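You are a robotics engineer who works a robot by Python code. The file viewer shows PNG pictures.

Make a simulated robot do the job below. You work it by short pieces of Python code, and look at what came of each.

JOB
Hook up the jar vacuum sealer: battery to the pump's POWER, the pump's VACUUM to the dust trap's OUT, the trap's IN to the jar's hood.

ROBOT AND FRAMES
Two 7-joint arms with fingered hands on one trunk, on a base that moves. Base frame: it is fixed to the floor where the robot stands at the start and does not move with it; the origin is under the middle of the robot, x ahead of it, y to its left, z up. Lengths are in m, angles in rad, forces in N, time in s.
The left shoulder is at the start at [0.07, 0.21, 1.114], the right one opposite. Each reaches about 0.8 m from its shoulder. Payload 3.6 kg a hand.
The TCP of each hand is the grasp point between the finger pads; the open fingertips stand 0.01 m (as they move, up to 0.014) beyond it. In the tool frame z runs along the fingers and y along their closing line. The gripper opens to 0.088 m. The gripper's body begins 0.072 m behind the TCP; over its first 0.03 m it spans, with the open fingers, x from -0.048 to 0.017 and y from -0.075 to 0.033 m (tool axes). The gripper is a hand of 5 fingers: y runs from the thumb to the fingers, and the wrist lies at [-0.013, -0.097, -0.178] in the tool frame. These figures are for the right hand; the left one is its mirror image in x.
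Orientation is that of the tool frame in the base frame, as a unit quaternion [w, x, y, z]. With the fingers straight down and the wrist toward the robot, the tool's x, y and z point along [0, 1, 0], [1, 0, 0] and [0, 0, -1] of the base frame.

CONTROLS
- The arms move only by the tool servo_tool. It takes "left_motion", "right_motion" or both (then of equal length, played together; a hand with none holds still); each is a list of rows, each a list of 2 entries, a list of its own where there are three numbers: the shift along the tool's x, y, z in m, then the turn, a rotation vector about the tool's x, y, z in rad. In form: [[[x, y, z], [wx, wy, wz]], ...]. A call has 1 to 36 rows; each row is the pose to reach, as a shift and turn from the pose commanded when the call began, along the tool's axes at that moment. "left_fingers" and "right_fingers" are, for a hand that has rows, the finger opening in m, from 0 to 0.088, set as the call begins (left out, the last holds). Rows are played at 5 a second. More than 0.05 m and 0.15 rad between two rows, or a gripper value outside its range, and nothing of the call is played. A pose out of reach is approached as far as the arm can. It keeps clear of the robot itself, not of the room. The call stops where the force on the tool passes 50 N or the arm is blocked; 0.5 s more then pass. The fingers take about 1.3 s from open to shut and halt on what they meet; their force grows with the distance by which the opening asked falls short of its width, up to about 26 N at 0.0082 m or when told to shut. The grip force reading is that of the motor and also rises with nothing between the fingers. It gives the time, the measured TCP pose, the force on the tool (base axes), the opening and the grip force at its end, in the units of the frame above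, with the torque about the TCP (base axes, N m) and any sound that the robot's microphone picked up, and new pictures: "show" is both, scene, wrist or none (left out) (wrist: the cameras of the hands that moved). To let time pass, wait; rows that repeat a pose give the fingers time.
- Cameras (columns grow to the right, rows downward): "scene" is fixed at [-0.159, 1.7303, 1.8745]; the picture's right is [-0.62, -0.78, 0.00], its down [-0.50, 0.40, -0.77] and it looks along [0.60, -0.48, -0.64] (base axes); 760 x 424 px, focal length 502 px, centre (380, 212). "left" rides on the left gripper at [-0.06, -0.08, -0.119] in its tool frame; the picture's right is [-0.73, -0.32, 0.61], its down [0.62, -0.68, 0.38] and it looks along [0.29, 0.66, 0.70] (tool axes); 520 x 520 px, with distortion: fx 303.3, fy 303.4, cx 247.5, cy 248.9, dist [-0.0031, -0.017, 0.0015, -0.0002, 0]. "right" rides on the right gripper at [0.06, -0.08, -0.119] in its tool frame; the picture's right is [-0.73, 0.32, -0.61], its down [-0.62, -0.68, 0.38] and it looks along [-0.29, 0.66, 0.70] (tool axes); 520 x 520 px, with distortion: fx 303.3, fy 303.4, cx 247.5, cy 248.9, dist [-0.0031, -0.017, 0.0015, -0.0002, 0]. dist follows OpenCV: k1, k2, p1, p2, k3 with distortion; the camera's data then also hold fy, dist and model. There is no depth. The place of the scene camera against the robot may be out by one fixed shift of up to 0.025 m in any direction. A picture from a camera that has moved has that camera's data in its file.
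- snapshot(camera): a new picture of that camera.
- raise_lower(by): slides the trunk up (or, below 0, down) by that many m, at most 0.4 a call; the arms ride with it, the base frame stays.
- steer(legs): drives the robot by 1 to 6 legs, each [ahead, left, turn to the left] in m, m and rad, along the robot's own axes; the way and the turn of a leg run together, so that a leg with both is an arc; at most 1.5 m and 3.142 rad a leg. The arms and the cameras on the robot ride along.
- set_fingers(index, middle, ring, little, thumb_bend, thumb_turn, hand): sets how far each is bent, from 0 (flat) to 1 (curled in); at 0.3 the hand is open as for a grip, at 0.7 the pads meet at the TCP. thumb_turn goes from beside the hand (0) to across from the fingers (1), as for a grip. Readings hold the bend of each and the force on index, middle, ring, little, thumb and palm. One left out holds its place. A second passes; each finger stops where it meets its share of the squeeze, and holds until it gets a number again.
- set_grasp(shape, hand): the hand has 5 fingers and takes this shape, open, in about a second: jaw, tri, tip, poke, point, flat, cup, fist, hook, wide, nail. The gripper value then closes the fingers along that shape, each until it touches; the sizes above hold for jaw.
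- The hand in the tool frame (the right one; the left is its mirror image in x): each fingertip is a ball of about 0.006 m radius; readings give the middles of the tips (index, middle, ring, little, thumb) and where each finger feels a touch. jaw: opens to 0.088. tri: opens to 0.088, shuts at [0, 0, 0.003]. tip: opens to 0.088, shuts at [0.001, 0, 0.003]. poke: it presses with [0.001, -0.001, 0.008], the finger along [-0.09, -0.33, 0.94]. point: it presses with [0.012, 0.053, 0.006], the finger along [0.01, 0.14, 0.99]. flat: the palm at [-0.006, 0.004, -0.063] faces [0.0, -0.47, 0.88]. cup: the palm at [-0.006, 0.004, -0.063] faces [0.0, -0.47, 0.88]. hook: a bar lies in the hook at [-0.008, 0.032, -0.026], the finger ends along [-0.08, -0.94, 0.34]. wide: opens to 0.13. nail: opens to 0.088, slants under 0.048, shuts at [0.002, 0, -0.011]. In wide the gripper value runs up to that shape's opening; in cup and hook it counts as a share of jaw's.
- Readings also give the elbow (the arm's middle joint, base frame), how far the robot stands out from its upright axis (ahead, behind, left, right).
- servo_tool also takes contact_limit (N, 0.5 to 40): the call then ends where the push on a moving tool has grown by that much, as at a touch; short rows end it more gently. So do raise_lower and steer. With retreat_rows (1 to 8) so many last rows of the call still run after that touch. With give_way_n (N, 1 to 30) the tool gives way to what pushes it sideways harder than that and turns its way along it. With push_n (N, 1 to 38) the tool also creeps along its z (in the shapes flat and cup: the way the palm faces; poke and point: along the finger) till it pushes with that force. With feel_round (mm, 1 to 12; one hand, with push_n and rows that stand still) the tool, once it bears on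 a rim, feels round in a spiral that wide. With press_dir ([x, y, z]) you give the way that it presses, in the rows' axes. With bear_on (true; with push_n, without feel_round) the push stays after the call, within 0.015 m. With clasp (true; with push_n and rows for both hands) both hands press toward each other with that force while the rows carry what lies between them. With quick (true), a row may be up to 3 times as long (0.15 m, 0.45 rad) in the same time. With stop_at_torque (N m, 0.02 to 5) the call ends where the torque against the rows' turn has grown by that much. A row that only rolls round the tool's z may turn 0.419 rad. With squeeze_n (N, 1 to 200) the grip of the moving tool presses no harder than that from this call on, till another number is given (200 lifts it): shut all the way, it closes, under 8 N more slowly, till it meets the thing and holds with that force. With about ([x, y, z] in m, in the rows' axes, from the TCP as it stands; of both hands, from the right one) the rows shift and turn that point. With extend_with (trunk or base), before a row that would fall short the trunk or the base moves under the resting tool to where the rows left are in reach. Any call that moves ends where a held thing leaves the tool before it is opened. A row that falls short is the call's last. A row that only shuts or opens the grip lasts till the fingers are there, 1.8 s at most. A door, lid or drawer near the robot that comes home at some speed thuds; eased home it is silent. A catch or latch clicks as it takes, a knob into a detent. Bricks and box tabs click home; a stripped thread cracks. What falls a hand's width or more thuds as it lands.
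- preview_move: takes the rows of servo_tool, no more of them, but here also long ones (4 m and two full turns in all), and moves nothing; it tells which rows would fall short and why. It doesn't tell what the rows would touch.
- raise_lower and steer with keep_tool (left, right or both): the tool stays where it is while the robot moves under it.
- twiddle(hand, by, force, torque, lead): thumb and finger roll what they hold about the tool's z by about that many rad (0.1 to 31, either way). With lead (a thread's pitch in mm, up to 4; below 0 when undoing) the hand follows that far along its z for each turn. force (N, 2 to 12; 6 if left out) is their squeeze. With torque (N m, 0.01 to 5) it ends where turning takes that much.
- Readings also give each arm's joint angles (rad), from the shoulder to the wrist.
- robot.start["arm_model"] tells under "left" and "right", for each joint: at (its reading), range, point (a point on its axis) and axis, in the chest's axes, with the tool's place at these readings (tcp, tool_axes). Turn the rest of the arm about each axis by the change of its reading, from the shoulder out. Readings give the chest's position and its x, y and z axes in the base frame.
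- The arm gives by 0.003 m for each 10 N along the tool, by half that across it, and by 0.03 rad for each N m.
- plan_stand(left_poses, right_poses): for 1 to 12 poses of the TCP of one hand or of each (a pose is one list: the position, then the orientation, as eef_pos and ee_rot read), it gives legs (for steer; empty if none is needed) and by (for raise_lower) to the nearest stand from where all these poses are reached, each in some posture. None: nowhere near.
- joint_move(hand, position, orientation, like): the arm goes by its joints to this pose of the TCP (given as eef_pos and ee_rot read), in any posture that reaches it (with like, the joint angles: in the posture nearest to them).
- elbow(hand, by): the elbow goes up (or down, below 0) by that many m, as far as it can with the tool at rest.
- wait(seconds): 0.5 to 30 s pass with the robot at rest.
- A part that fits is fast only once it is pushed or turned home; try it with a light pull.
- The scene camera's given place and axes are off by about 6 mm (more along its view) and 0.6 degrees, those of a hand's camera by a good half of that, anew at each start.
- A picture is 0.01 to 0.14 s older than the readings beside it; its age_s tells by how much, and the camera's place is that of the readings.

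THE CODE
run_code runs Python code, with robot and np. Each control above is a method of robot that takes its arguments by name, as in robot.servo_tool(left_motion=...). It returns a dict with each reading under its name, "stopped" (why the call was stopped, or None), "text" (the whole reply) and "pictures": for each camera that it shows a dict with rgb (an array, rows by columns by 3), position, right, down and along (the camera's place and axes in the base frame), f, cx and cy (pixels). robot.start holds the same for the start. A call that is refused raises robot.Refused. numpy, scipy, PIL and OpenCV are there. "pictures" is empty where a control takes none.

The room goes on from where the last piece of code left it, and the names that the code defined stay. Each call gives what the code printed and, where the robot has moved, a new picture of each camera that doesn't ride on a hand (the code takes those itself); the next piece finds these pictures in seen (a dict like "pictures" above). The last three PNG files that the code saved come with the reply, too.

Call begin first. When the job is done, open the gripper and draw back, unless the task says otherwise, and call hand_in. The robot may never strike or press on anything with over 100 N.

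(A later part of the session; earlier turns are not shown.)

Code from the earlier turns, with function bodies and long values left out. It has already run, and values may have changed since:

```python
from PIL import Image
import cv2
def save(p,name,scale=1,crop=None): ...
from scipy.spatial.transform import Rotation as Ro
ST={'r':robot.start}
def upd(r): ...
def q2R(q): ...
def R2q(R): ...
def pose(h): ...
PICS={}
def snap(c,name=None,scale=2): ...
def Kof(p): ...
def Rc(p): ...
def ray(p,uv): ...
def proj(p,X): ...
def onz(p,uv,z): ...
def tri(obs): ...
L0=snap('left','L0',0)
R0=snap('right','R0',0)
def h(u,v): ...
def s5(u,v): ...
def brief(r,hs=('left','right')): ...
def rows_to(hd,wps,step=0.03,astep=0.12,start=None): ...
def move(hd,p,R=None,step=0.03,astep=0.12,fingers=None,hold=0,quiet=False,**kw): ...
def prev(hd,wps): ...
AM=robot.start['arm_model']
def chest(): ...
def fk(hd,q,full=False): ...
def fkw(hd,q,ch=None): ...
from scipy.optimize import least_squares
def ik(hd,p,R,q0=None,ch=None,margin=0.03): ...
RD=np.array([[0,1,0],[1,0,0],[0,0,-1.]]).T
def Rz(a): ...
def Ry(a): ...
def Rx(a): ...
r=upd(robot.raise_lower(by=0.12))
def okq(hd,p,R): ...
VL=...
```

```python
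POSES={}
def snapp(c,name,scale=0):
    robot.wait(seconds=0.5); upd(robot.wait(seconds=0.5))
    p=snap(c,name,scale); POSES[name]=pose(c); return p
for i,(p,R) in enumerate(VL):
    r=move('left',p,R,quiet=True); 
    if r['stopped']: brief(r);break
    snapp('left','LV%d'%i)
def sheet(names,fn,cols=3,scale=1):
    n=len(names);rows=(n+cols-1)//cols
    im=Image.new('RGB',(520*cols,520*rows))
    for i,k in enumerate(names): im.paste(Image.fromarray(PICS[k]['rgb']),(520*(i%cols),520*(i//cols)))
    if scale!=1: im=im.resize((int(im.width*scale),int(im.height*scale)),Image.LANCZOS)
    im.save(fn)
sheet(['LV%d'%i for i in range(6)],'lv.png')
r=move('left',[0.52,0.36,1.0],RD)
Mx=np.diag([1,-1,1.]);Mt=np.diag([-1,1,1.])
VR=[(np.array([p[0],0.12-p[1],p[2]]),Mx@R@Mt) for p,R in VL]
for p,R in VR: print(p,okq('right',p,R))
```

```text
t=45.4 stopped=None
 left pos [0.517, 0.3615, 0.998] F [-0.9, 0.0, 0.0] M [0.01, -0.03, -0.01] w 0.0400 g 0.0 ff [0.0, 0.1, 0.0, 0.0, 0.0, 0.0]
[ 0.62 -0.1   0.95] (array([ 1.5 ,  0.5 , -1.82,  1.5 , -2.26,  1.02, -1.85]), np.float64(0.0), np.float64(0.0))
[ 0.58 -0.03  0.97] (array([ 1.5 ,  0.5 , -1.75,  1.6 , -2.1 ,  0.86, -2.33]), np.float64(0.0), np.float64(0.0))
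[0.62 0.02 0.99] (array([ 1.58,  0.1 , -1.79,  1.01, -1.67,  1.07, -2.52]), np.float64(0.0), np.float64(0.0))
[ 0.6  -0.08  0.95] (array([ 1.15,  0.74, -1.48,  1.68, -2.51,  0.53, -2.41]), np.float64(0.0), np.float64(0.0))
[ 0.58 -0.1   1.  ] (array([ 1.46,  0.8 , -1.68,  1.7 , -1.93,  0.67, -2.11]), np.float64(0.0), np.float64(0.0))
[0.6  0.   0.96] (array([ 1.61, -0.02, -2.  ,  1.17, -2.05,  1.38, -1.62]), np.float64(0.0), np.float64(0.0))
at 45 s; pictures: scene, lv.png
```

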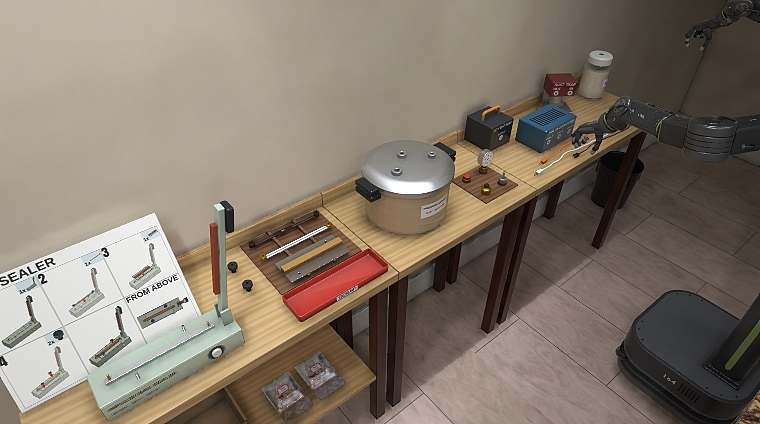

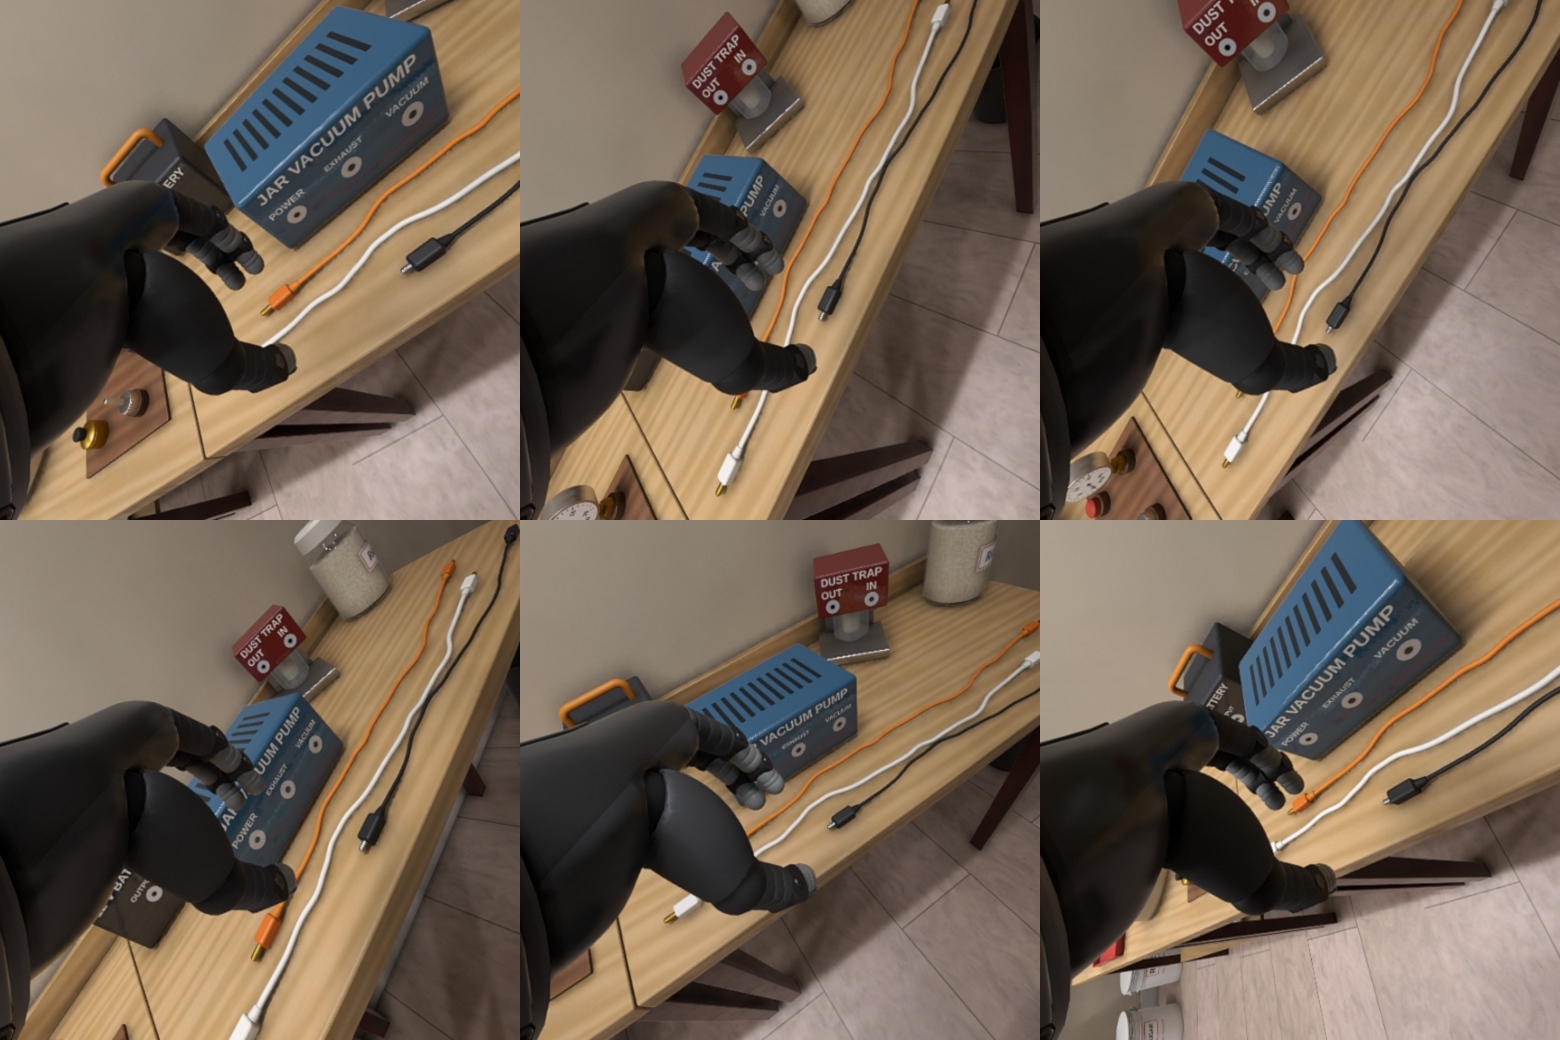

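```python
VR.append((np.array([0.62,-0.2,1.0]),Rz(10)@Ry(-15)@RD))
VR.append((np.array([0.60,-0.05,0.93]),Rz(-30)@RD))
for i,(p,R) in enumerate(VR):
    r=move('right',p,R,quiet=True); 
    if r['stopped']: brief(r);break
    snapp('right','RV%d'%i)
sheet(['RV%d'%i for i in range(8)],'rv.png')
brief(r)
```

```text
t=68.1 stopped=None
 left pos [0.5181, 0.3635, 0.9996] F [0.7, 0.1, 1.3] M [-0.03, 0.02, -0.02] w 0.0400 g 0.2 ff [0.1, 0.0, 0.1, 0.0, 0.0, 0.1]
 right pos [0.6018, -0.0531, 0.9332] F [0.7, -0.5, -0.2] M [0.03, 0.02, 0.06] w 0.0390 g 0.1 ff [0.0, 0.0, 0.0, 0.1, 0.0, 0.0]
at 69 s; pictures: scene, rv.png
```

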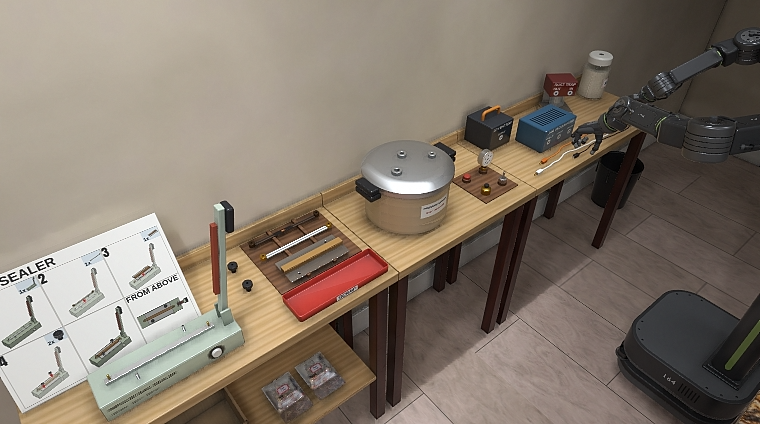

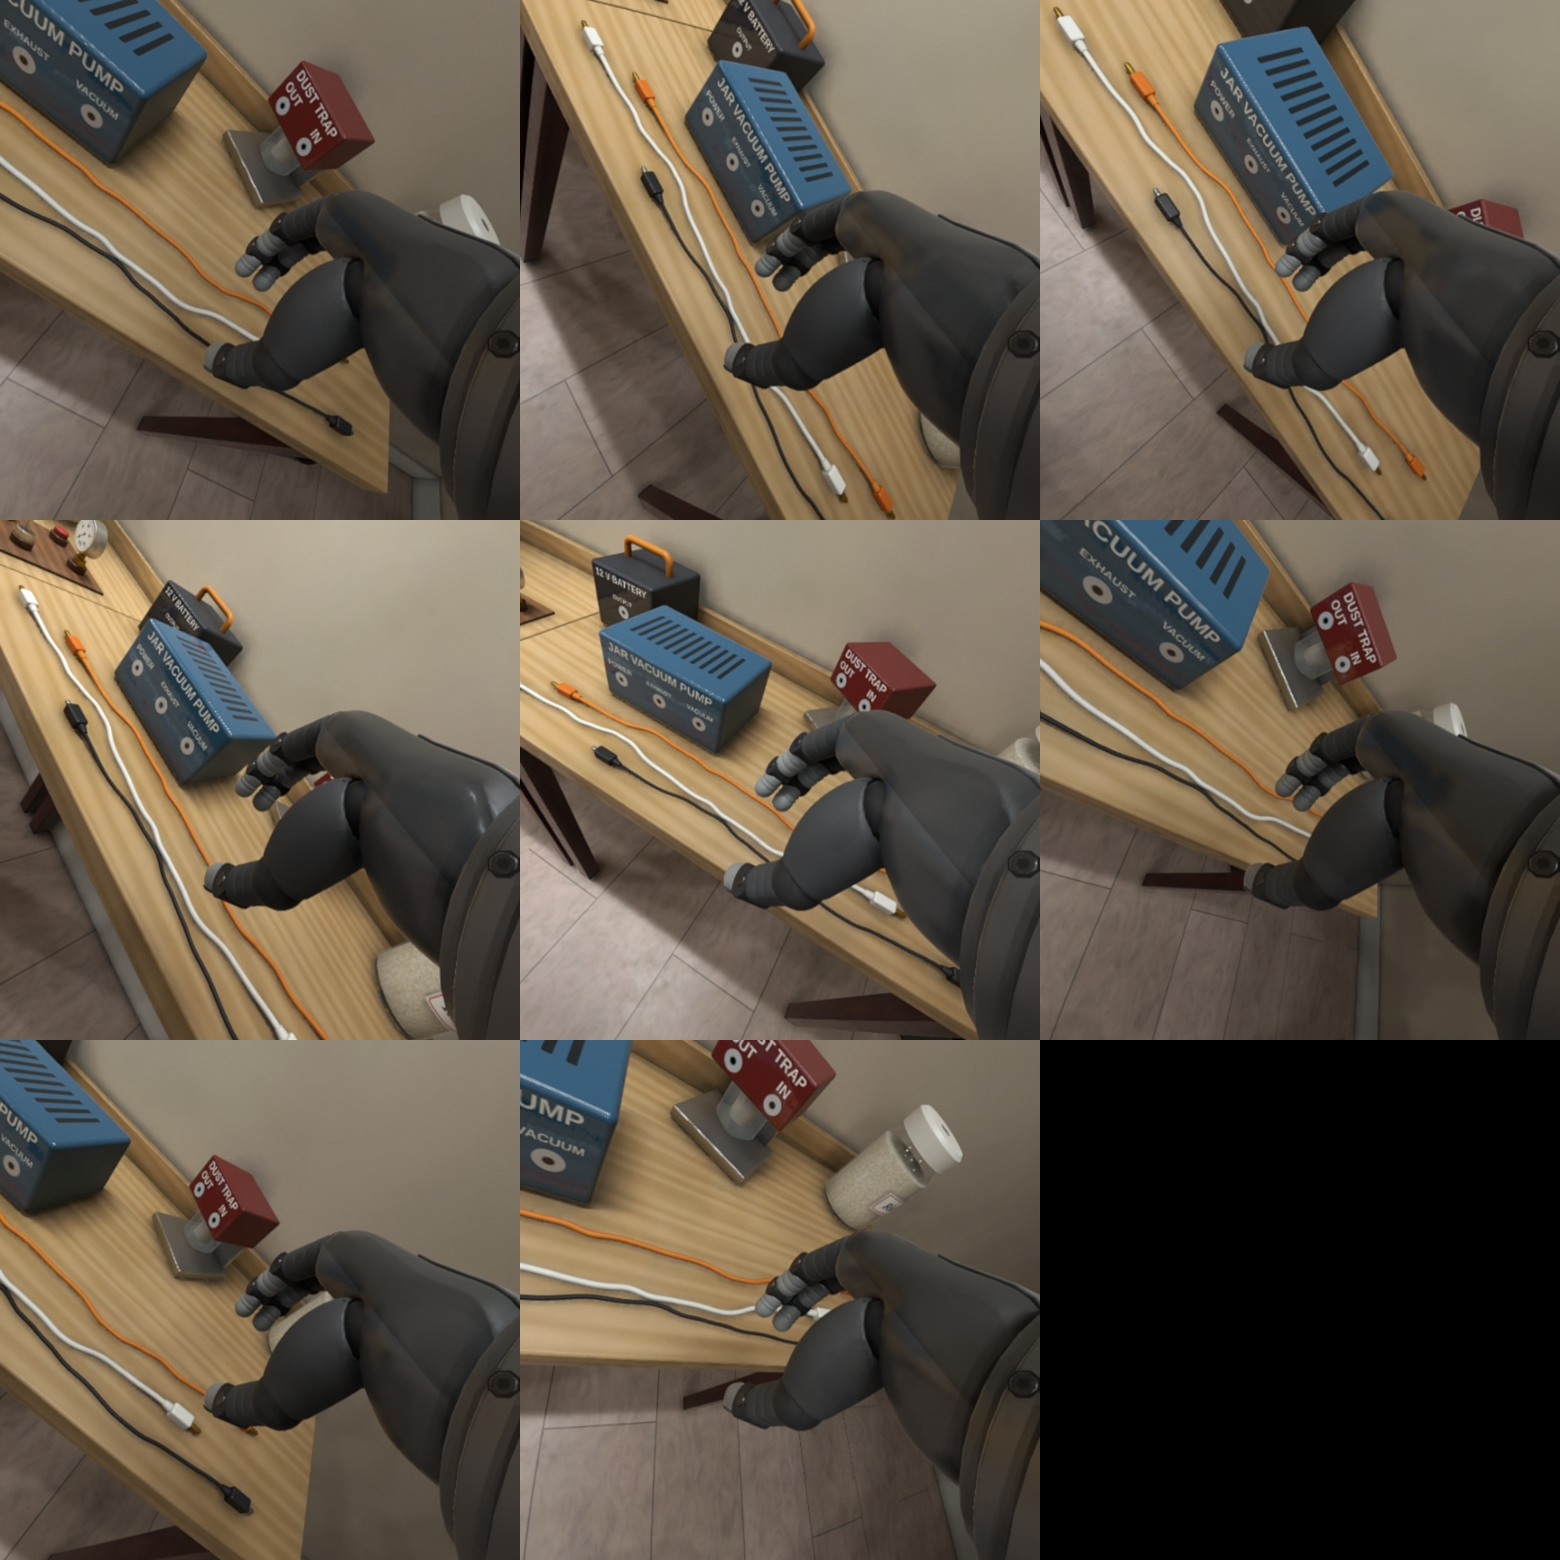

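```python
S0={'vac':[0.7508,0.0556,0.8428],'exh':[0.7507,0.1224,0.841],'pow':[0.7506,0.189,0.842],'out':[0.9194,-0.0703,0.9028],'in':[0.885,-0.12,0.903],'bat':[0.88,0.312,0.845]}
def disc(p,uv,rad):
    img=np.asarray(p['rgb']).astype(np.float32)
    u,v=uv;W=int(rad*2.2+6);k=6
    if u<4 or v<4 or u>515 or v>515: return None
    M=np.array([[k,0,-(u-W)*k],[0,k,-(v-W)*k]],float)
    c=cv2.warpAffine(img,M,(2*W*k,2*W*k),flags=cv2.INTER_CUBIC,borderMode=cv2.BORDER_REPLICATE)
    g=c.min(2)*0.5+c.mean(2)*0.5
    yy,xx=np.mgrid[:g.shape[0],:g.shape[1]];m=(xx-W*k)**2+(yy-W*k)**2<((rad+5)*k)**2
    th=(np.percentile(g[m],96)+np.percentile(g[m],25))/2
    cs,hi=cv2.findContours((g>th).astype(np.uint8),cv2.RETR_CCOMP,cv2.CHAIN_APPROX_NONE)
    best=None
    for i,cn in enumerate(cs):
        if hi[0][i][3]>=0 or len(cn)<30: continue
        e=cv2.fitEllipse(cn);A=cv2.contourArea(cn);Ae=np.pi*e[1][0]*e[1][1]/4
        if abs(A/Ae-1)>0.03 or hi[0][i][2]<0: continue
        if not(0.7<max(e[1])/2/k/rad<1.4): continue
        d=np.hypot(e[0][0]-W*k,e[0][1]-W*k)
        if best is None or d<best[0]: best=(d,e)
    if best is None: return None
    e=best[1];return np.array([e[0][0]/k+u-W,e[0][1]/k+v-W]),max(e[1])/2/k,min(e[1])/2/k
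OBS=[]
for n in ['L0','R0','L1','R1']+['LV%d'%i for i in range(6)]+['RV%d'%i for i in range(8)]:
    p=PICS[n]
    for k,X in S0.items():
        z=(np.array(X)-p['position'])@p['along']
        if z<0.05: continue
        uv=proj(p,X);d=disc(p,uv,0.0105*303/z)
        if d is not None and np.linalg.norm(d[0]-uv)<12:
            OBS.append((n,k,d[0]));print(n,k,np.round(d[0],1),np.round(d[0]-uv,1),round(d[1]*z/303,4))
```

```text
L0 vac [385.8 148.4] [0.9 1.2] 0.012
L0 exh [346.6 182.1] [0.8 0.9] 0.0114
L0 pow [310.5 213.2] [1.1 1.8] 0.0109
L0 out [374.1  12.9] [0.6 1. ] 0.0124
L0 bat [224.7 214.4] [-1.5  1.9] 0.0097
R0 vac [ 73.1 116.8] [ 0.8 -1.5] 0.0125
R0 exh [23.7 76.6] [ 1.1 -1.4] 0.013
R0 out [228.7 108.1] [ 0.9 -1.3] 0.0113
R0 in [244.3 140.4] [ 0.6 -1.8] 0.0112
L1 exh [469.3  44.5] [ 2.2 -3.1] 0.0134
L1 pow [405.8 100.8] [ 2.3 -0.9] 0.0128
L1 bat [253.3 136.8] [-4.1  2. ] 0.0111
LV0 vac [412.2 113.3] [-2.1 -0.1] 0.0125
LV0 exh [350.9 166.6] [-1.8 -0.6] 0.0116
LV0 pow [296.4 214. ] [-1.1  1.1] 0.0109
LV1 vac [259.2 207.9] [-1.8  1.2] 0.0109
LV1 out [200.1  97. ] [-1.1  1.1] 0.011
LV1 in [228.7  66.6] [-1.3  1.6] 0.0116
LV2 vac [253.9 210.8] [-1.4  3.2] 0.0108
Traceback (most recent call last):
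  File "code9", line 29, in <module>
    uv=proj(p,X);d=disc(p,uv,0.0105*303/z)
                   ~~~~^^^^^^^^^^^^^^^^^^^
  File "code9", line 17, in disc
    if abs(A/Ae-1)>0.03 or hi[0][i][2]<0: continue
           ~^~~
ZeroDivisionError: float division by zero
at 69 s; pictures: none, as the robot has not moved
```

```python
_disc=disc
def disc(p,uv,rad):
    try: return _disc(p,uv,rad)
    except Exception: return None
OBS=[]
for n in ['L0','R0','L1','R1']+['LV%d'%i for i in range(6)]+['RV%d'%i for i in range(8)]:
    p=PICS[n]
    for k,X in S0.items():
        z=(np.array(X)-p['position'])@p['along']
        if z<0.05: continue
        uv=proj(p,X);d=disc(p,uv,0.011*303/z)
        if d is not None and np.linalg.norm(d[0]-uv)<12: OBS.append((n,k,d[0]))
print(len(OBS))
def corr(p,x):
    q=dict(p);R=Rc(p);R2=R@Ro.from_rotvec(x[3:6]).as_matrix()
    q['position']=p['position']+R@x[:3];q['right'],q['down'],q['along']=R2.T;return q
keys=list(S0)
def res(x):
    out=[]
    for n,k,uv in OBS:
        c=x[:6] if n[0]=='L' else x[6:12];i=keys.index(k)
        out+=list(proj(corr(PICS[n],c),x[12+3*i:15+3*i])-uv)
    return np.r_[out,x[[0,1,2,6,7,8]]/0.003*0.7,x[[3,4,5,9,10,11]]/0.005*0.7]
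x0=np.r_[np.zeros(12),np.array([S0[k] for k in keys]).ravel()]
s=least_squares(res,x0,x_scale=0.003,loss='soft_l1')
print(s.x[:12]);print(dict(zip(keys,s.x[12:].reshape(-1,3))))
e=res(s.x)[:2*len(OBS)].reshape(-1,2);print('rms',np.sqrt((e**2).mean()))
for o,ee in zip(OBS,e): print(o[0],o[1],np.round(ee,1),end='; ')
cov=np.linalg.inv(s.jac.T@s.jac)*0.5;print(np.sqrt(np.diag(cov)))
```

```text
64
[ 0.0012  0.0009  0.0023  0.0041 -0.0098 -0.0046  0.0011 -0.0006 -0.0038  0.0032 -0.0045  0.0005]
{'vac': array([0.7519, 0.0599, 0.8456]), 'exh': array([0.7499, 0.1258, 0.8462]), 'pow': array([0.7481, 0.1918, 0.8464]), 'out': array([ 0.9247, -0.0667,  0.9037]), 'in': array([ 0.8908, -0.1162,  0.9037]), 'bat': array([0.8774, 0.3197, 0.8512])}
rms 0.49580608109525204
L0 vac [-0.9 -0.2]; L0 exh [-0.7 -0.4]; L0 pow [-0.5 -0.3]; L0 out [-0.9 -0.3]; L0 bat [-0.8  0.6]; R0 vac [0.1 0.5]; R0 exh [-0.   0.2]; R0 out [-0.2  0.6]; R0 in [-0.2  0.4]; L1 exh [-0.5  0.1]; L1 pow [-0.2  0.1]; L1 bat [0.3 0.1]; LV0 vac [0.4 0.3]; LV0 exh [0.3 0.2]; LV0 pow [0.2 0.4]; LV1 vac [0.5 0.9]; LV1 out [0.5 1. ]; LV1 in [0.3 0.9]; LV2 vac [-0.3 -0.9]; LV2 out [-0.3 -0.4]; LV2 in [-0.6 -0.4]; LV3 vac [-0.4  0.6]; LV3 exh [-0.5 -0.1]; LV3 pow [-0.6 -0.3]; LV3 out [0.3 0.5]; LV3 in [0.1 0.6]; LV3 bat [-0.  -0.3]; LV4 vac [ 0.  -0.4]; LV4 exh [ 0.2 -0.7]; LV4 out [ 0.6 -0.7]; LV4 in [ 0.6 -0.8]; LV5 vac [ 0.6 -0.1]; LV5 exh [0.7 0.1]; LV5 pow [0.9 0.3]; RV0 vac [-0.4  0.3]; RV0 exh [-0.6 -0. ]; RV0 out [-0.4  0.1]; RV0 in [-0.2 -0.1]; RV1 vac [ 0.3 -0.4]; RV1 exh [ 0.3 -0.4]; RV1 pow [ 0.1 -0.3]; RV1 bat [0.4 0.1]; RV2 vac [0.6 0.1]; RV2 exh [0.7 0.4]; RV2 pow [0.6 0.6]; RV3 vac [-0.2 -0.3]; RV3 exh [ 0.1 -0.4]; RV3 pow [-0.2 -0.4]; RV4 vac [0.4 0.1]; RV4 exh [0.2 0.1]; RV4 pow [-0.2  0.1]; RV4 out [ 0.3 -0.3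]; RV4 in [0.3 0.3]; RV4 bat [-0.1  0.2]; RV5 vac [-0.7  0.4]; RV5 exh [-0.4  0.6]; RV5 out [-0.8  0.3]; RV5 in [-0.7  0.2]; RV6 vac [-0.6 -1.7]; RV6 out [ 0.  -1.2]; RV6 in [ 0.  -1.3]; RV7 vac [ 0.8 -0.4]; RV7 out [0.5 0. ]; RV7 in [ 0.4 -0. ]; [0.0011 0.001  0.0006 0.0021 0.0024 0.0018 0.0011 0.001  0.0008 0.0022 0.0022 0.002  0.0007 0.0007 0.0008 0.0006 0.0007 0.0008 0.0007 0.0007 0.0008 0.0016
 0.0009 0.001  0.0014 0.0009 0.001  0.0018 0.0011 0.0012]
at 69 s; pictures: none, as the robot has not moved
```

```python
CAL={'left':s.x[:6].copy(),'right':s.x[6:12].copy()}
SK=dict(zip(keys,s.x[12:].reshape(-1,3).copy()))
def P(n): return corr(PICS[n],CAL['left' if n[0]=='L' else 'right'])
from PIL import ImageDraw
def crops(items,fn,W=40,k=6,cols=3,marks=None):
    n=len(items);rows=(n+cols-1)//cols;S=2*W*k
    im=Image.new('RGB',(S*cols,S*rows))
    for i,(nm,X) in enumerate(items):
        p=P(nm);uv=proj(p,X) if len(X)==3 else np.array(X)
        u0,v0=int(round(uv[0]))-W,int(round(uv[1]))-W
        M=np.array([[k,0,-u0*k],[0,k,-v0*k]],float)
        c=cv2.warpAffine(np.asarray(p['rgb']),M,(S,S),flags=cv2.INTER_CUBIC)
        c=(255*(c/255.)**0.75).astype(np.uint8)
        t=Image.fromarray(c);d=ImageDraw.Draw(t)
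        for u in range((u0//10+1)*10,u0+2*W,10):
            d.line([((u-u0)*k,0),((u-u0)*k,8)],fill='yellow');d.text(((u-u0)*k-8,9),str(u),fill='yellow')
        for v in range((v0//10+1)*10,v0+2*W,10):
            d.line([(0,(v-v0)*k),(8,(v-v0)*k)],fill='yellow');d.text((10,(v-v0)*k-5),str(v),fill='yellow')
        d.text((S-110,S-14),'%s o=(%d,%d)'%(nm,u0,v0),fill='cyan')
        for (pts,col) in (marks or []):
            q=(np.atleast_2d(proj(p,pts))-[u0,v0])*k
            if len(q)==1: d.ellipse([q[0,0]-2,q[0,1]-2,q[0,0]+2,q[0,1]+2],fill=col)
            else: d.line([tuple(a) for a in q],fill=col)
        im.paste(t,(S*(i%cols),S*(i//cols)))
    im.save(fn)
X=[0.648,0.125,0.81]
crops([(n,X) for n in ['LV0','LV3','LV5','RV1','RV2','RV3']],'c.png')
X=[0.665,0.33,0.81]
crops([(n,X) for n in ['L1','LV1','RV2']]+[(n,[0.70,0.255,0.81]) for n in ['L1','LV0','LV3']],'c2.png')
```

```text
at 69 s; pictures: c.png, c2.png
```

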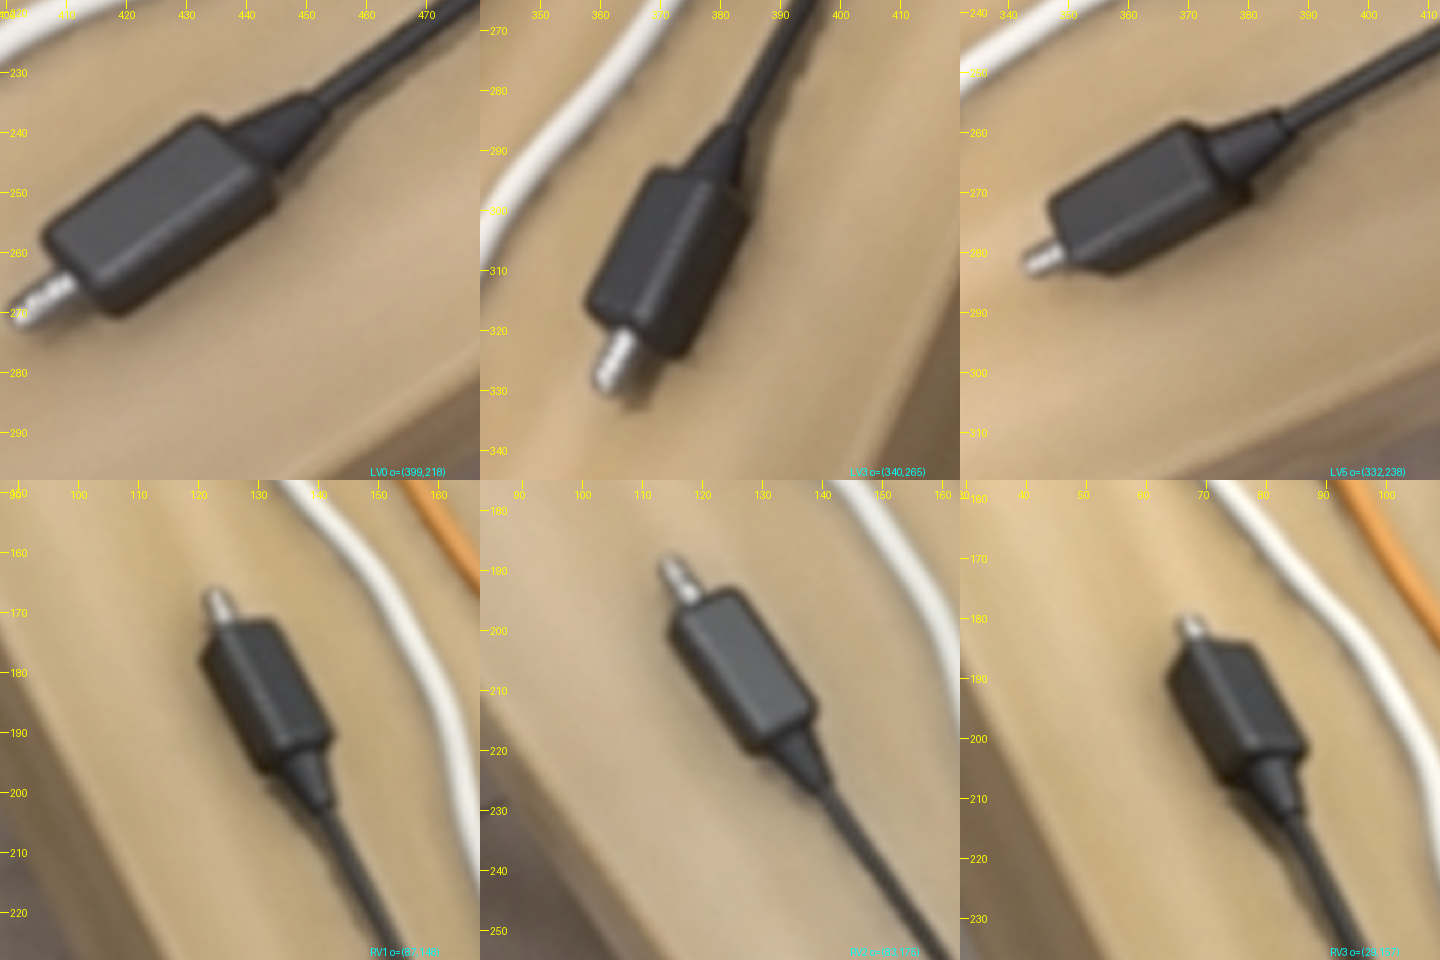

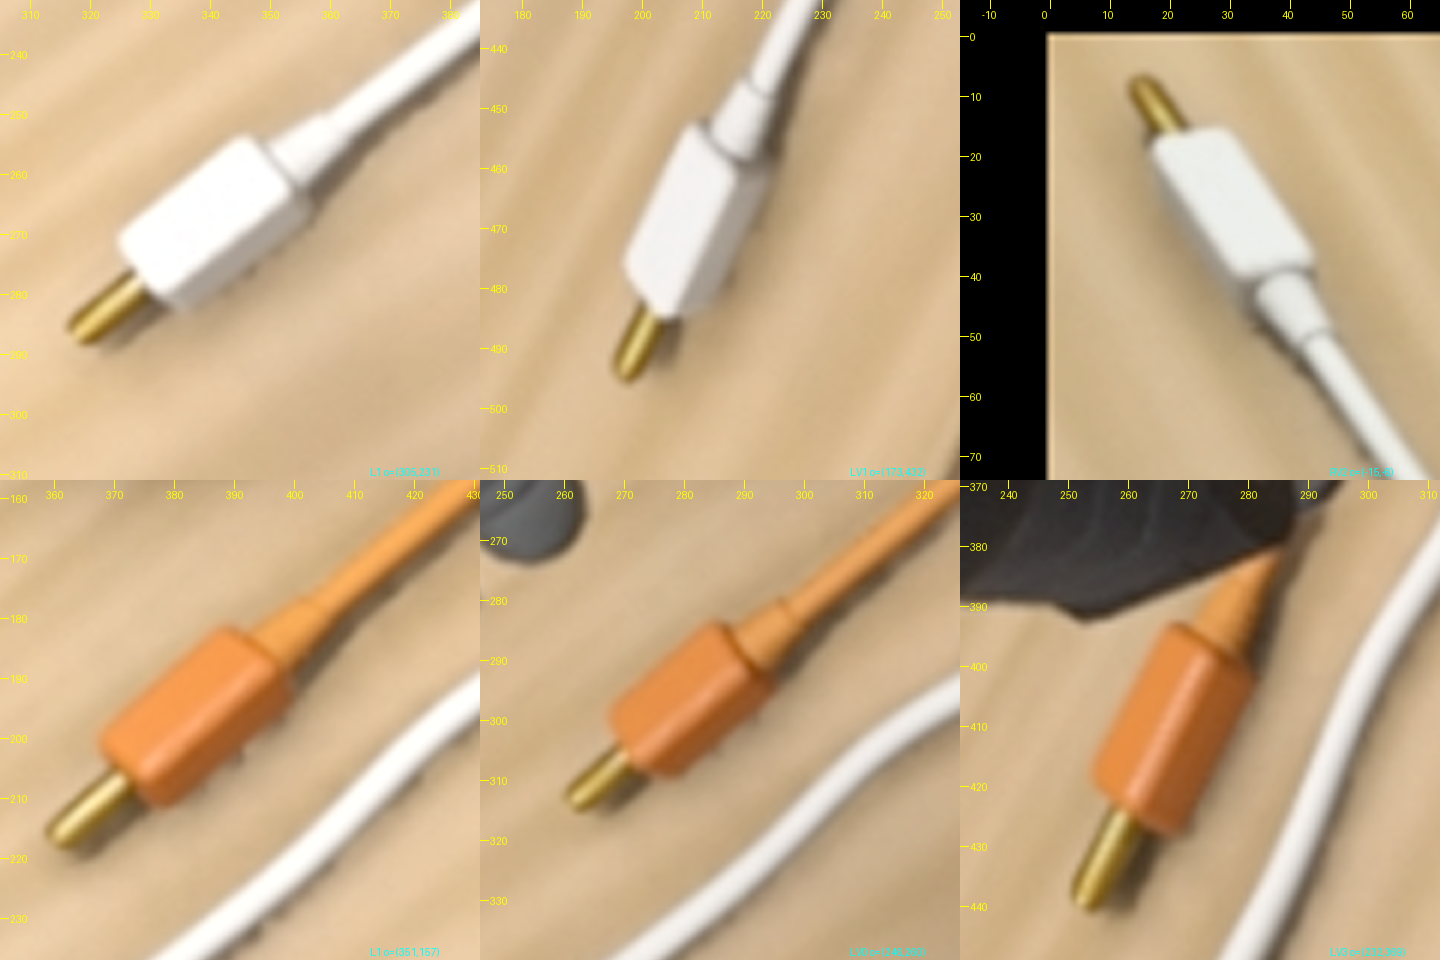

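```python
def cp(o,i,x,y,k=6,S=480,cols=3): return (o[0]+(x-S*(i%cols))/k,o[1]+(y-S*(i//cols))/k)
O=[(399,218),(340,265),(332,238),(87,148),(83,175),(29,157)];N=['LV0','LV3','LV5','RV1','RV2','RV3']
tip=[(18,320),(603,385),(1030,268),(214,596),(668,562),(1186,622)]
tail=[(318,104),(737,128),(1287,121),(325,809),(824,788),(1294,816)]
A,e=tri([(P(n),cp(o,i,*t)) for i,(n,o,t) in enumerate(zip(N,O,tip))]);print(A,e)
B,e=tri([(P(n),cp(o,i,*t)) for i,(n,o,t) in enumerate(zip(N,O,tail))]);print(B,e,np.linalg.norm(A-B))
def plugmarks(C,ax,L=0.028,w=0.014,pin=0.012,tl=0.012,up=np.array([0,0,1.]),t=None):
    ax=np.array(ax,float);ax/=np.linalg.norm(ax);sd=np.cross(up,ax);sd/=np.linalg.norm(sd);u=np.cross(ax,sd);t=t or w
    M=[]
    cs=[(1,1),(1,-1),(-1,-1),(-1,1),(1,1)]
    for sg in (1,-1): M.append((np.array([C+sg*ax*L/2+a*sd*w/2+b*u*t/2 for a,b in cs]),'lime'))
    for a,b in cs[:4]: M.append((np.array([C+sg*ax*L/2+a*sd*w/2+b*u*t/2 for sg in (1,-1)]),'lime'))
    M.append((np.array([C+ax*L/2,C+ax*(L/2+pin)]),'red'));M.append((np.array([C-ax*L/2,C-ax*(L/2+tl)]),'cyan'))
    return M
ax=(A-B)/np.linalg.norm(A-B);C=(A+B)/2
crops([(n,[0.648,0.125,0.81]) for n in N],'c.png',marks=plugmarks(C,ax))
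print(C,ax)
```

```text
[0.6567 0.1523 0.8077] [array([0.5, 0.6]), array([-0.8,  0.4]), array([ 1.3, -0.1]), array([ 0.1, -0.7]), array([0.7, 0.5]), array([-0.1, -0.6])]
[0.6576 0.1059 0.8081] [array([0.7, 0.7]), array([-1.6,  0.3]), array([1.3, 0.3]), array([ 0.3, -0.4]), array([0.5, 0.5]), array([-0.5, -0.4])] 0.04640680950819659
[0.6572 0.1291 0.8079] [-0.0185  0.9998 -0.008 ]
at 69 s; pictures: c.png
```

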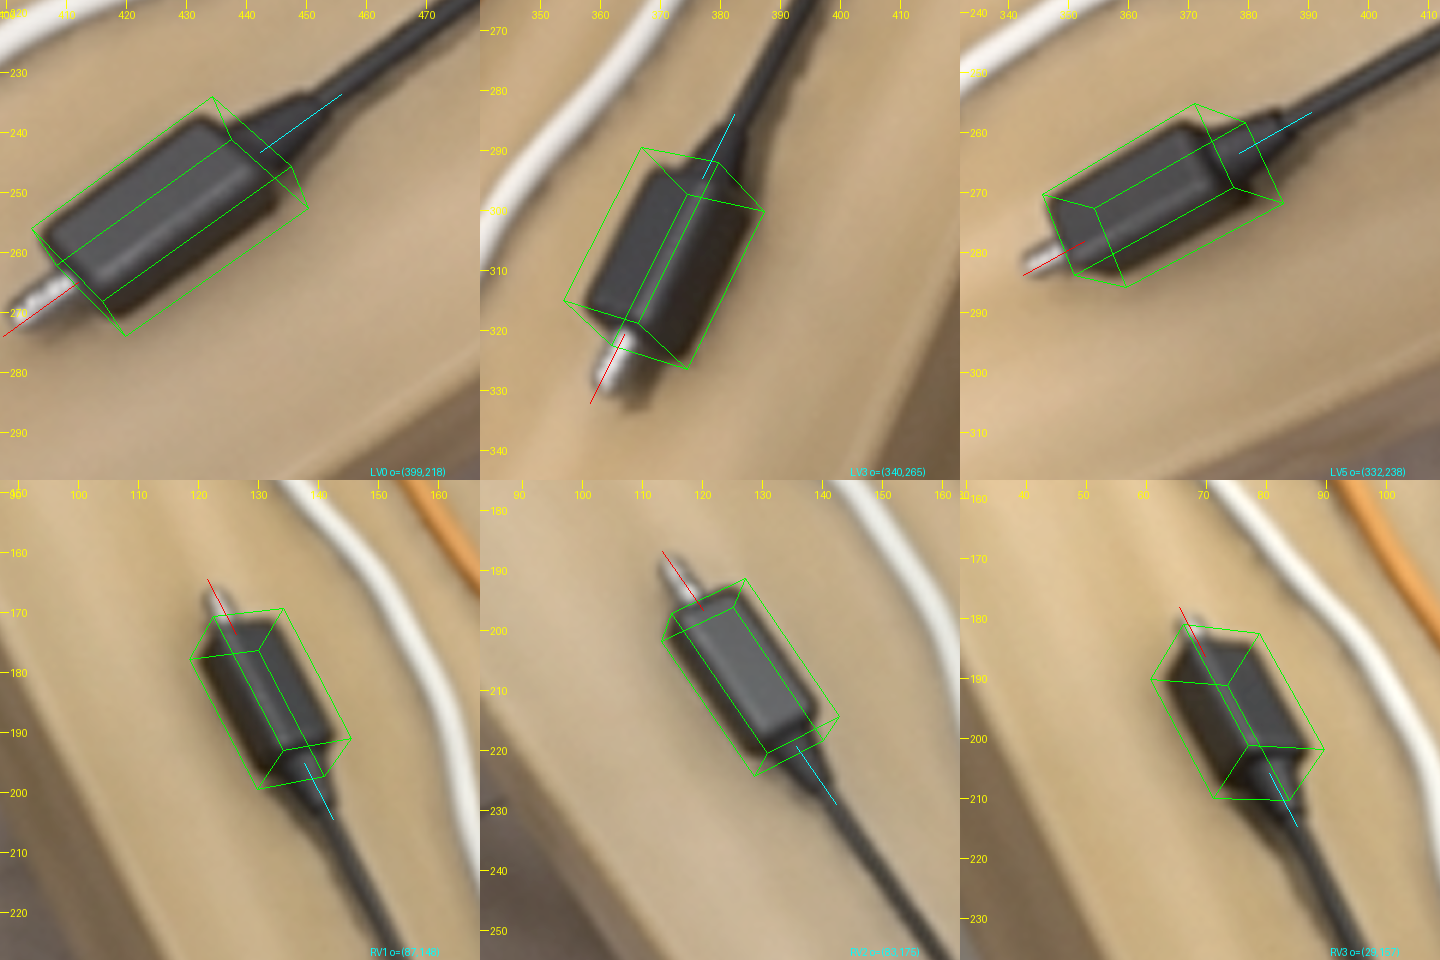

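```python
def ortho(nm,z,xr,yr,ppm=1500):
    p=P(nm);xs=np.arange(xr[1],xr[0],-1/ppm);ys=np.arange(yr[1],yr[0],-1/ppm)
    XX,YY=np.meshgrid(xs,ys,indexing='ij');G=np.stack([XX,YY,np.full_like(XX,z)],-1).reshape(-1,3)
    Y=(G-p['position'])@Rc(p);x=Y[:,0]/Y[:,2];y=Y[:,1]/Y[:,2];d=p['dist'];r2=x*x+y*y;f=1+d[0]*r2+d[1]*r2*r2
    u=p['f']*(x*f+2*d[2]*x*y+d[3]*(r2+2*x*x))+p['cx'];v=p['fy']*(y*f+d[2]*(r2+2*y*y)+2*d[3]*x*y)+p['cy']
    bad=(Y[:,2]<0)|(r2>2);u[bad]=-9
    im=cv2.remap(np.asarray(p['rgb']),u.reshape(XX.shape).astype(np.float32),v.reshape(XX.shape).astype(np.float32),cv2.INTER_CUBIC)
    t=Image.fromarray(im);dr=ImageDraw.Draw(t);st=0.05 if ppm<3000 else 0.01
    for xx in np.arange(np.ceil(xr[0]/st)*st,xr[1],st):
        vv=(xr[1]-xx)*ppm;dr.line([(0,vv),(10,vv)],fill='blue');dr.text((12,vv-5),'%.2f'%xx,fill='blue')
        for yy in np.arange(np.ceil(yr[0]/st)*st,yr[1],st):
            uu=(yr[1]-yy)*ppm;dr.ellipse([uu-1,vv-1,uu+1,vv+1],fill='blue')
    for yy in np.arange(np.ceil(yr[0]/st)*st,yr[1],st):
        uu=(yr[1]-yy)*ppm;dr.text((uu-12,2),'%.2f'%yy,fill='blue')
    return t
def vstack(ims,fn):
    im=Image.new('RGB',(max(i.width for i in ims),sum(i.height for i in ims)));y=0
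    for i in ims: im.paste(i,(0,y));y+=i.height
    im.save(fn)
vstack([ortho(n,0.804,(0.58,1.02),(-0.5,0.45),1400) for n in ['L1','R1']],'o.png')
vstack([ortho(n,0.804,(0.58,1.02),(-0.5,0.45),1400) for n in ['LV3','RV0']],'o2.png')
def Rgrip(hd,d,a=10,roll=0):
    d=np.array(d,float);d/=np.linalg.norm(d);sg=1 if hd=='right' else -1
    x0=sg*d;z0=np.array([0,0,-1.]);z0=z0-d*(z0@d);z0/=np.linalg.norm(z0);R=np.array([x0,np.cross(z0,x0),z0]).T@Ry(sg*a)
    return Ro.from_rotvec(d*np.radians(sg*roll)).as_matrix()@R
def chain(hd,wps,ch,q=None,n=6):
    q=np.array(ST['r'][hd+'_joint angles'] if q is None else q);pp=None
    for p,R in wps:
        p=np.array(p,float)
        if pp is None: q,e1,e2=ik(hd,p,R,q,ch)
        else:
            rv=Ro.from_matrix(Rp.T@R).as_rotvec()
            for t in np.linspace(0,1,n+1)[1:]: q,e1,e2=ik(hd,pp+(p-pp)*t,Rp@Ro.from_rotvec(rv*t).as_matrix(),q,ch)
        pp,Rp=p,R;print('   ',np.round(q,2),round(e1,4),round(e2,3),'elbow',np.round(fkw(hd,q,ch)[2][3],2))
    return q
for base in [(0.12,0.25,1.30),(0.15,0.35,1.30),(0.15,0.45,1.30)]:
    ch=(np.array(base),np.eye(3));print(base)
    chain('right',[([0.657,0.127,0.81],Rgrip('right',[0,1,0])),([0.68,0.19,0.87],Rgrip('right',[1,0,0],10,30)),([0.735,0.19,0.846],Rgrip('right',[1,0,0],10,30)),([0.865,0.32,0.85],Rgrip('right',[1,0,0],10,30))],ch)
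```

```text
(0.12, 0.25, 1.3)
    [ 1.12  0.55 -1.98  1.42 -2.83  0.63 -1.33] 0.0 0.0 elbow [ 0.43 -0.1   1.17]
    [ 1.07  0.3  -1.53  1.19 -2.18  1.33 -0.48] 0.0 0.0 elbow [ 0.45 -0.02  1.16]
    [ 1.07  0.06 -1.5   0.65 -2.12  1.18 -0.76] 0.0 0.0 elbow [0.46 0.05 1.16]
    [ 1.11 -0.28 -1.37  0.19 -2.23  0.87 -0.83] 0.0925 0.292 elbow [0.45 0.15 1.18]
(0.15, 0.35, 1.3)
    [ 0.87  0.86 -1.64  1.53 -2.83  0.54 -1.66] 0.0 0.0 elbow [ 0.39 -0.07  1.16]
    [ 0.9   0.6  -1.33  1.47 -2.29  1.38 -0.58] 0.0 0.0 elbow [ 0.43 -0.01  1.14]
    [ 0.95  0.43 -1.32  1.09 -2.26  1.27 -0.76] 0.0 0.0 elbow [0.46 0.04 1.14]
    [ 1.12 -0.17 -1.38  0.19 -2.15  0.94 -0.97] 0.0506 0.178 elbow [0.49 0.22 1.18]
(0.15, 0.45, 1.3)
    [ 1.06  0.98 -1.93  1.41 -2.83  0.25 -1.56] 0.0 0.0 elbow [ 0.38 -0.    1.2 ]
    [ 1.11  0.82 -1.65  1.47 -2.07  1.13 -0.66] 0.0 0.0 elbow [0.42 0.03 1.2 ]
    [ 1.1   0.62 -1.62  1.09 -1.98  1.06 -0.86] 0.0 0.0 elbow [0.45 0.08 1.18]
    [ 1.14 -0.02 -1.52  0.19 -1.93  0.93 -1.12] 0.0378 0.137 elbow [0.5  0.28 1.17]
at 69 s; pictures: o.png, o2.png
```

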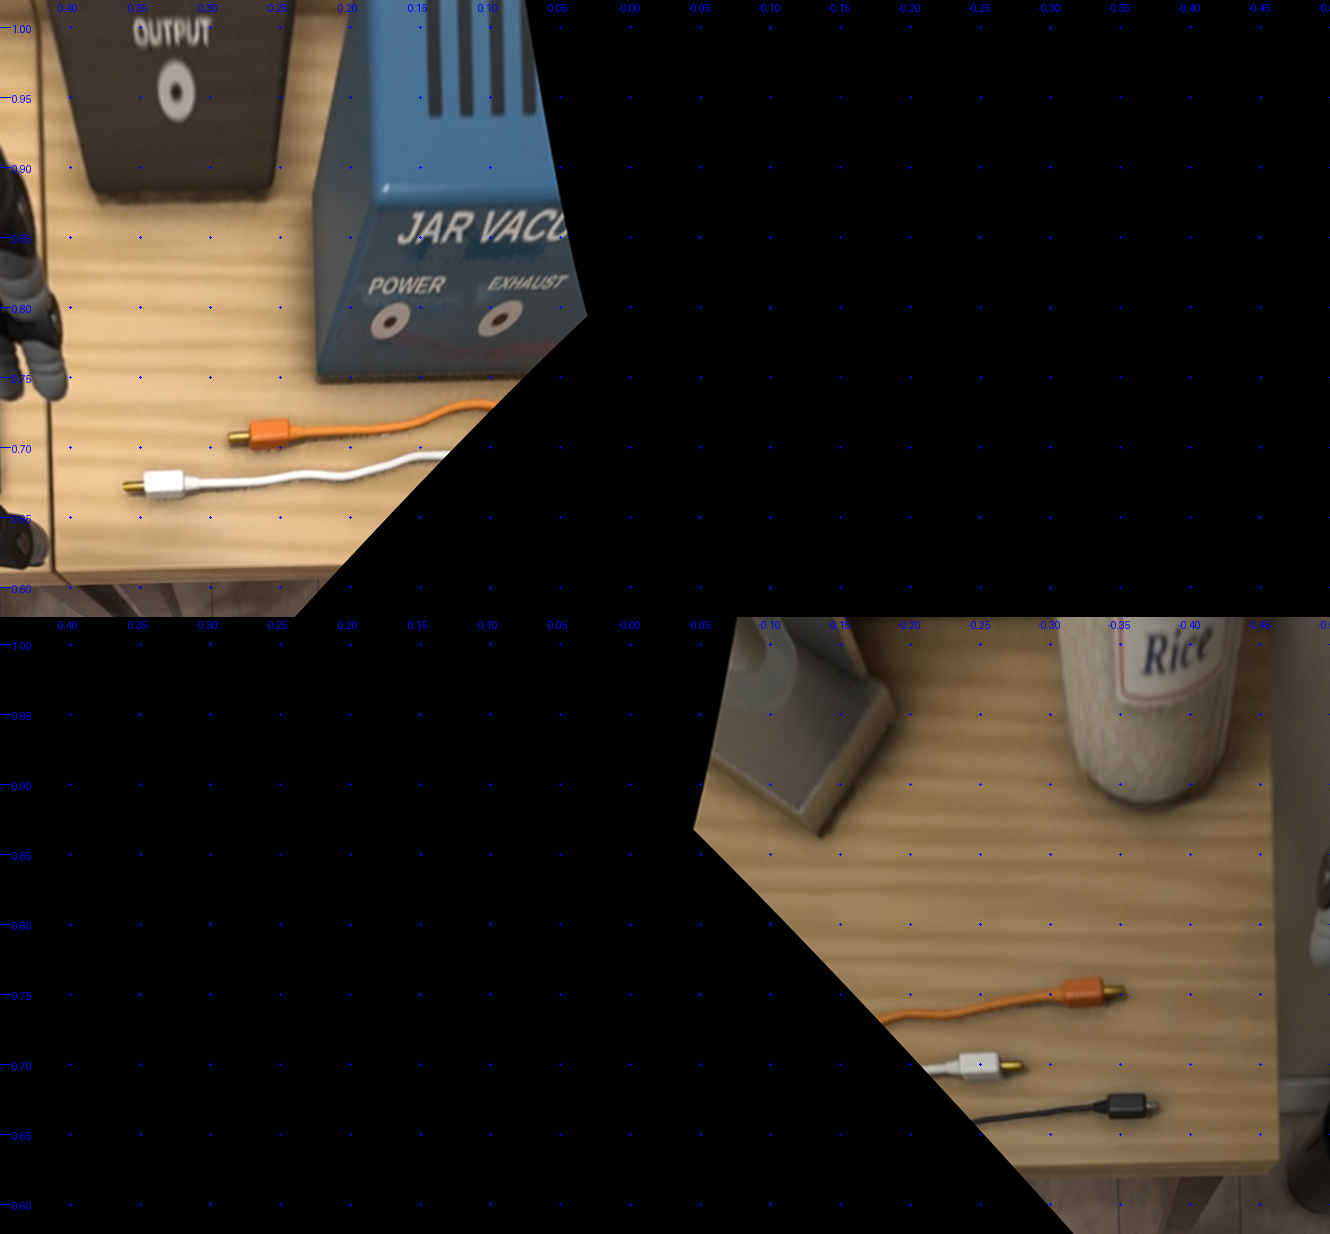

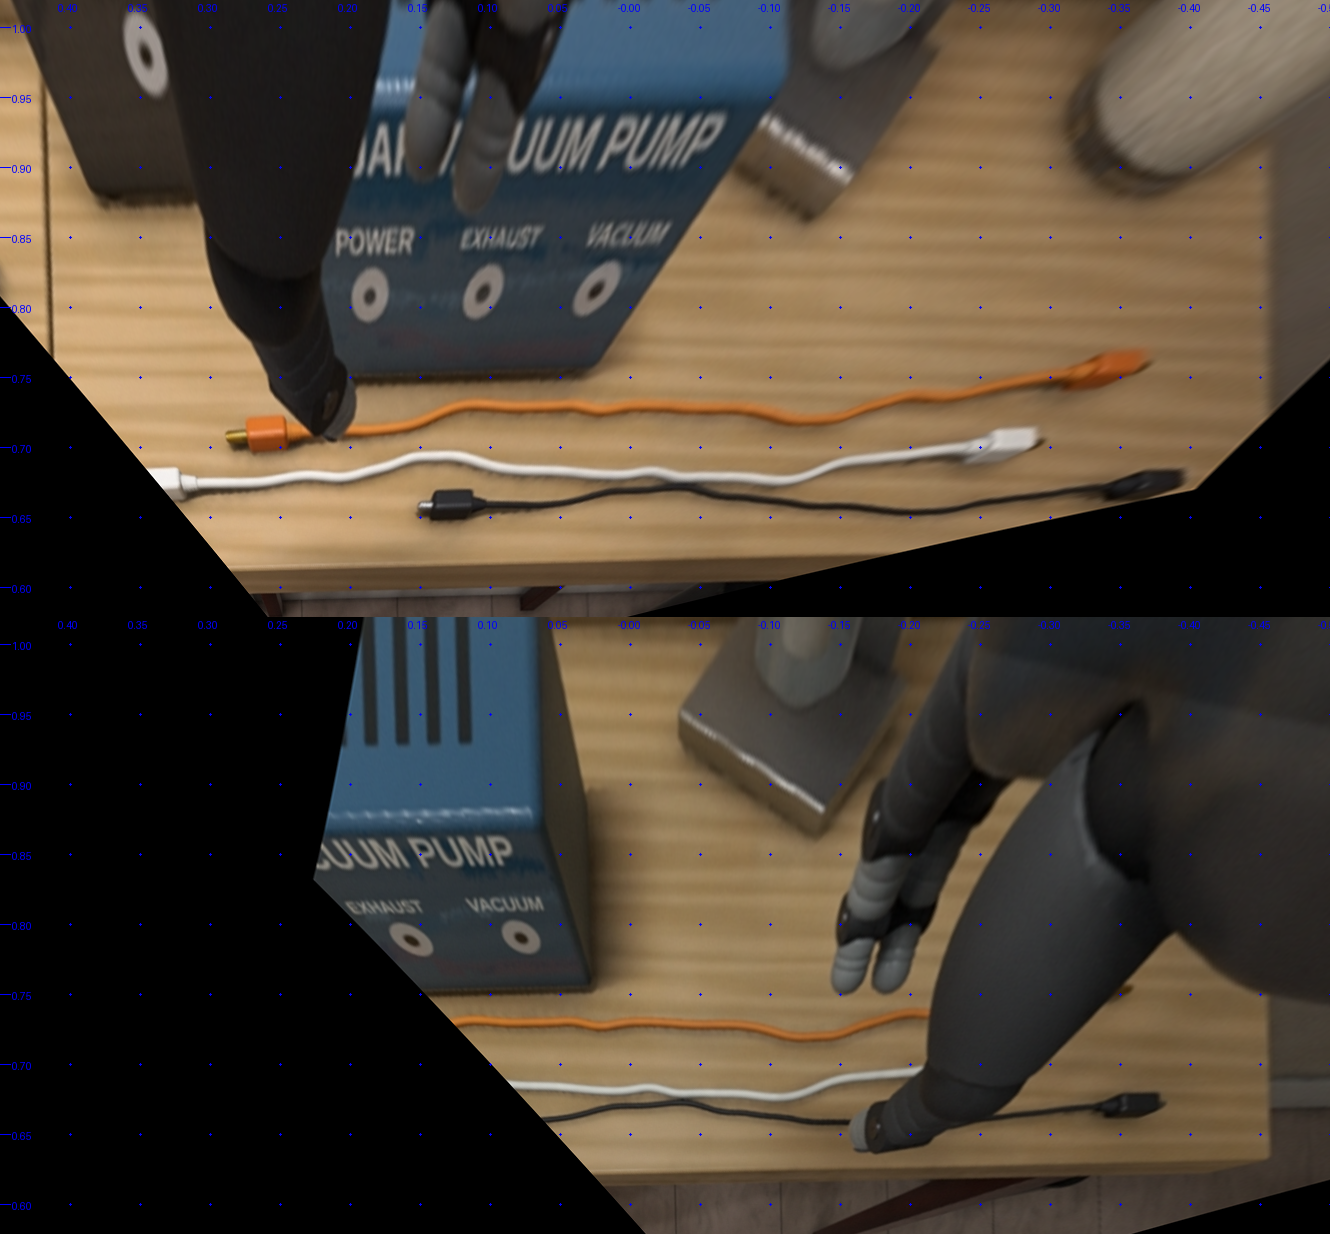

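```python
sc=snap('scene','S1',0)
im=Image.fromarray(sc['rgb']).copy();d=ImageDraw.Draw(im)
for z in (0.0,0.25):
    pts=proj(sc,[[0.3,0.25,z],[0.3,-0.25,z],[-0.27,-0.25,z],[-0.27,0.25,z],[0.3,0.25,z]])
    d.line([tuple(a) for a in pts],fill='lime' if z==0 else 'yellow')
im.crop((440,60,760,424)).resize((960,1092),Image.LANCZOS).save('sc.png')
for uv in [(486,333),(500,323),(597,249),(548,219),(610,208)]: print(uv,onz(sc,uv,0))
print(robot.plan_stand(right_poses=[[0.865,0.32,0.85]+R2q(Rgrip('right',[1,0,0],10,30)),[0.657,0.127,0.81]+R2q(Rgrip('right',[0,1,0]))])['text'])
print(robot.plan_stand(left_poses=[[0.865,0.32,0.85]+R2q(Rgrip('left',[1,0,0],10,30))])['text'])
```

```text
(486, 333) [0.6425 0.4753 0.    ]
(500, 323) [0.6404 0.3824 0.    ]
(597, 249) [ 0.644  -0.4053  0.    ]
(548, 219) [ 0.9636 -0.4051  0.    ]
(610, 208) [ 0.7971 -0.7754  0.    ]
legs: [[0.375, 0.225, 0.0], [0.0, 0.0, 0.262]]
by: 0.0
legs: [[0.3, 0.0, 0.0]]
by: -0.1
at 69 s; pictures: scene, sc.png
```

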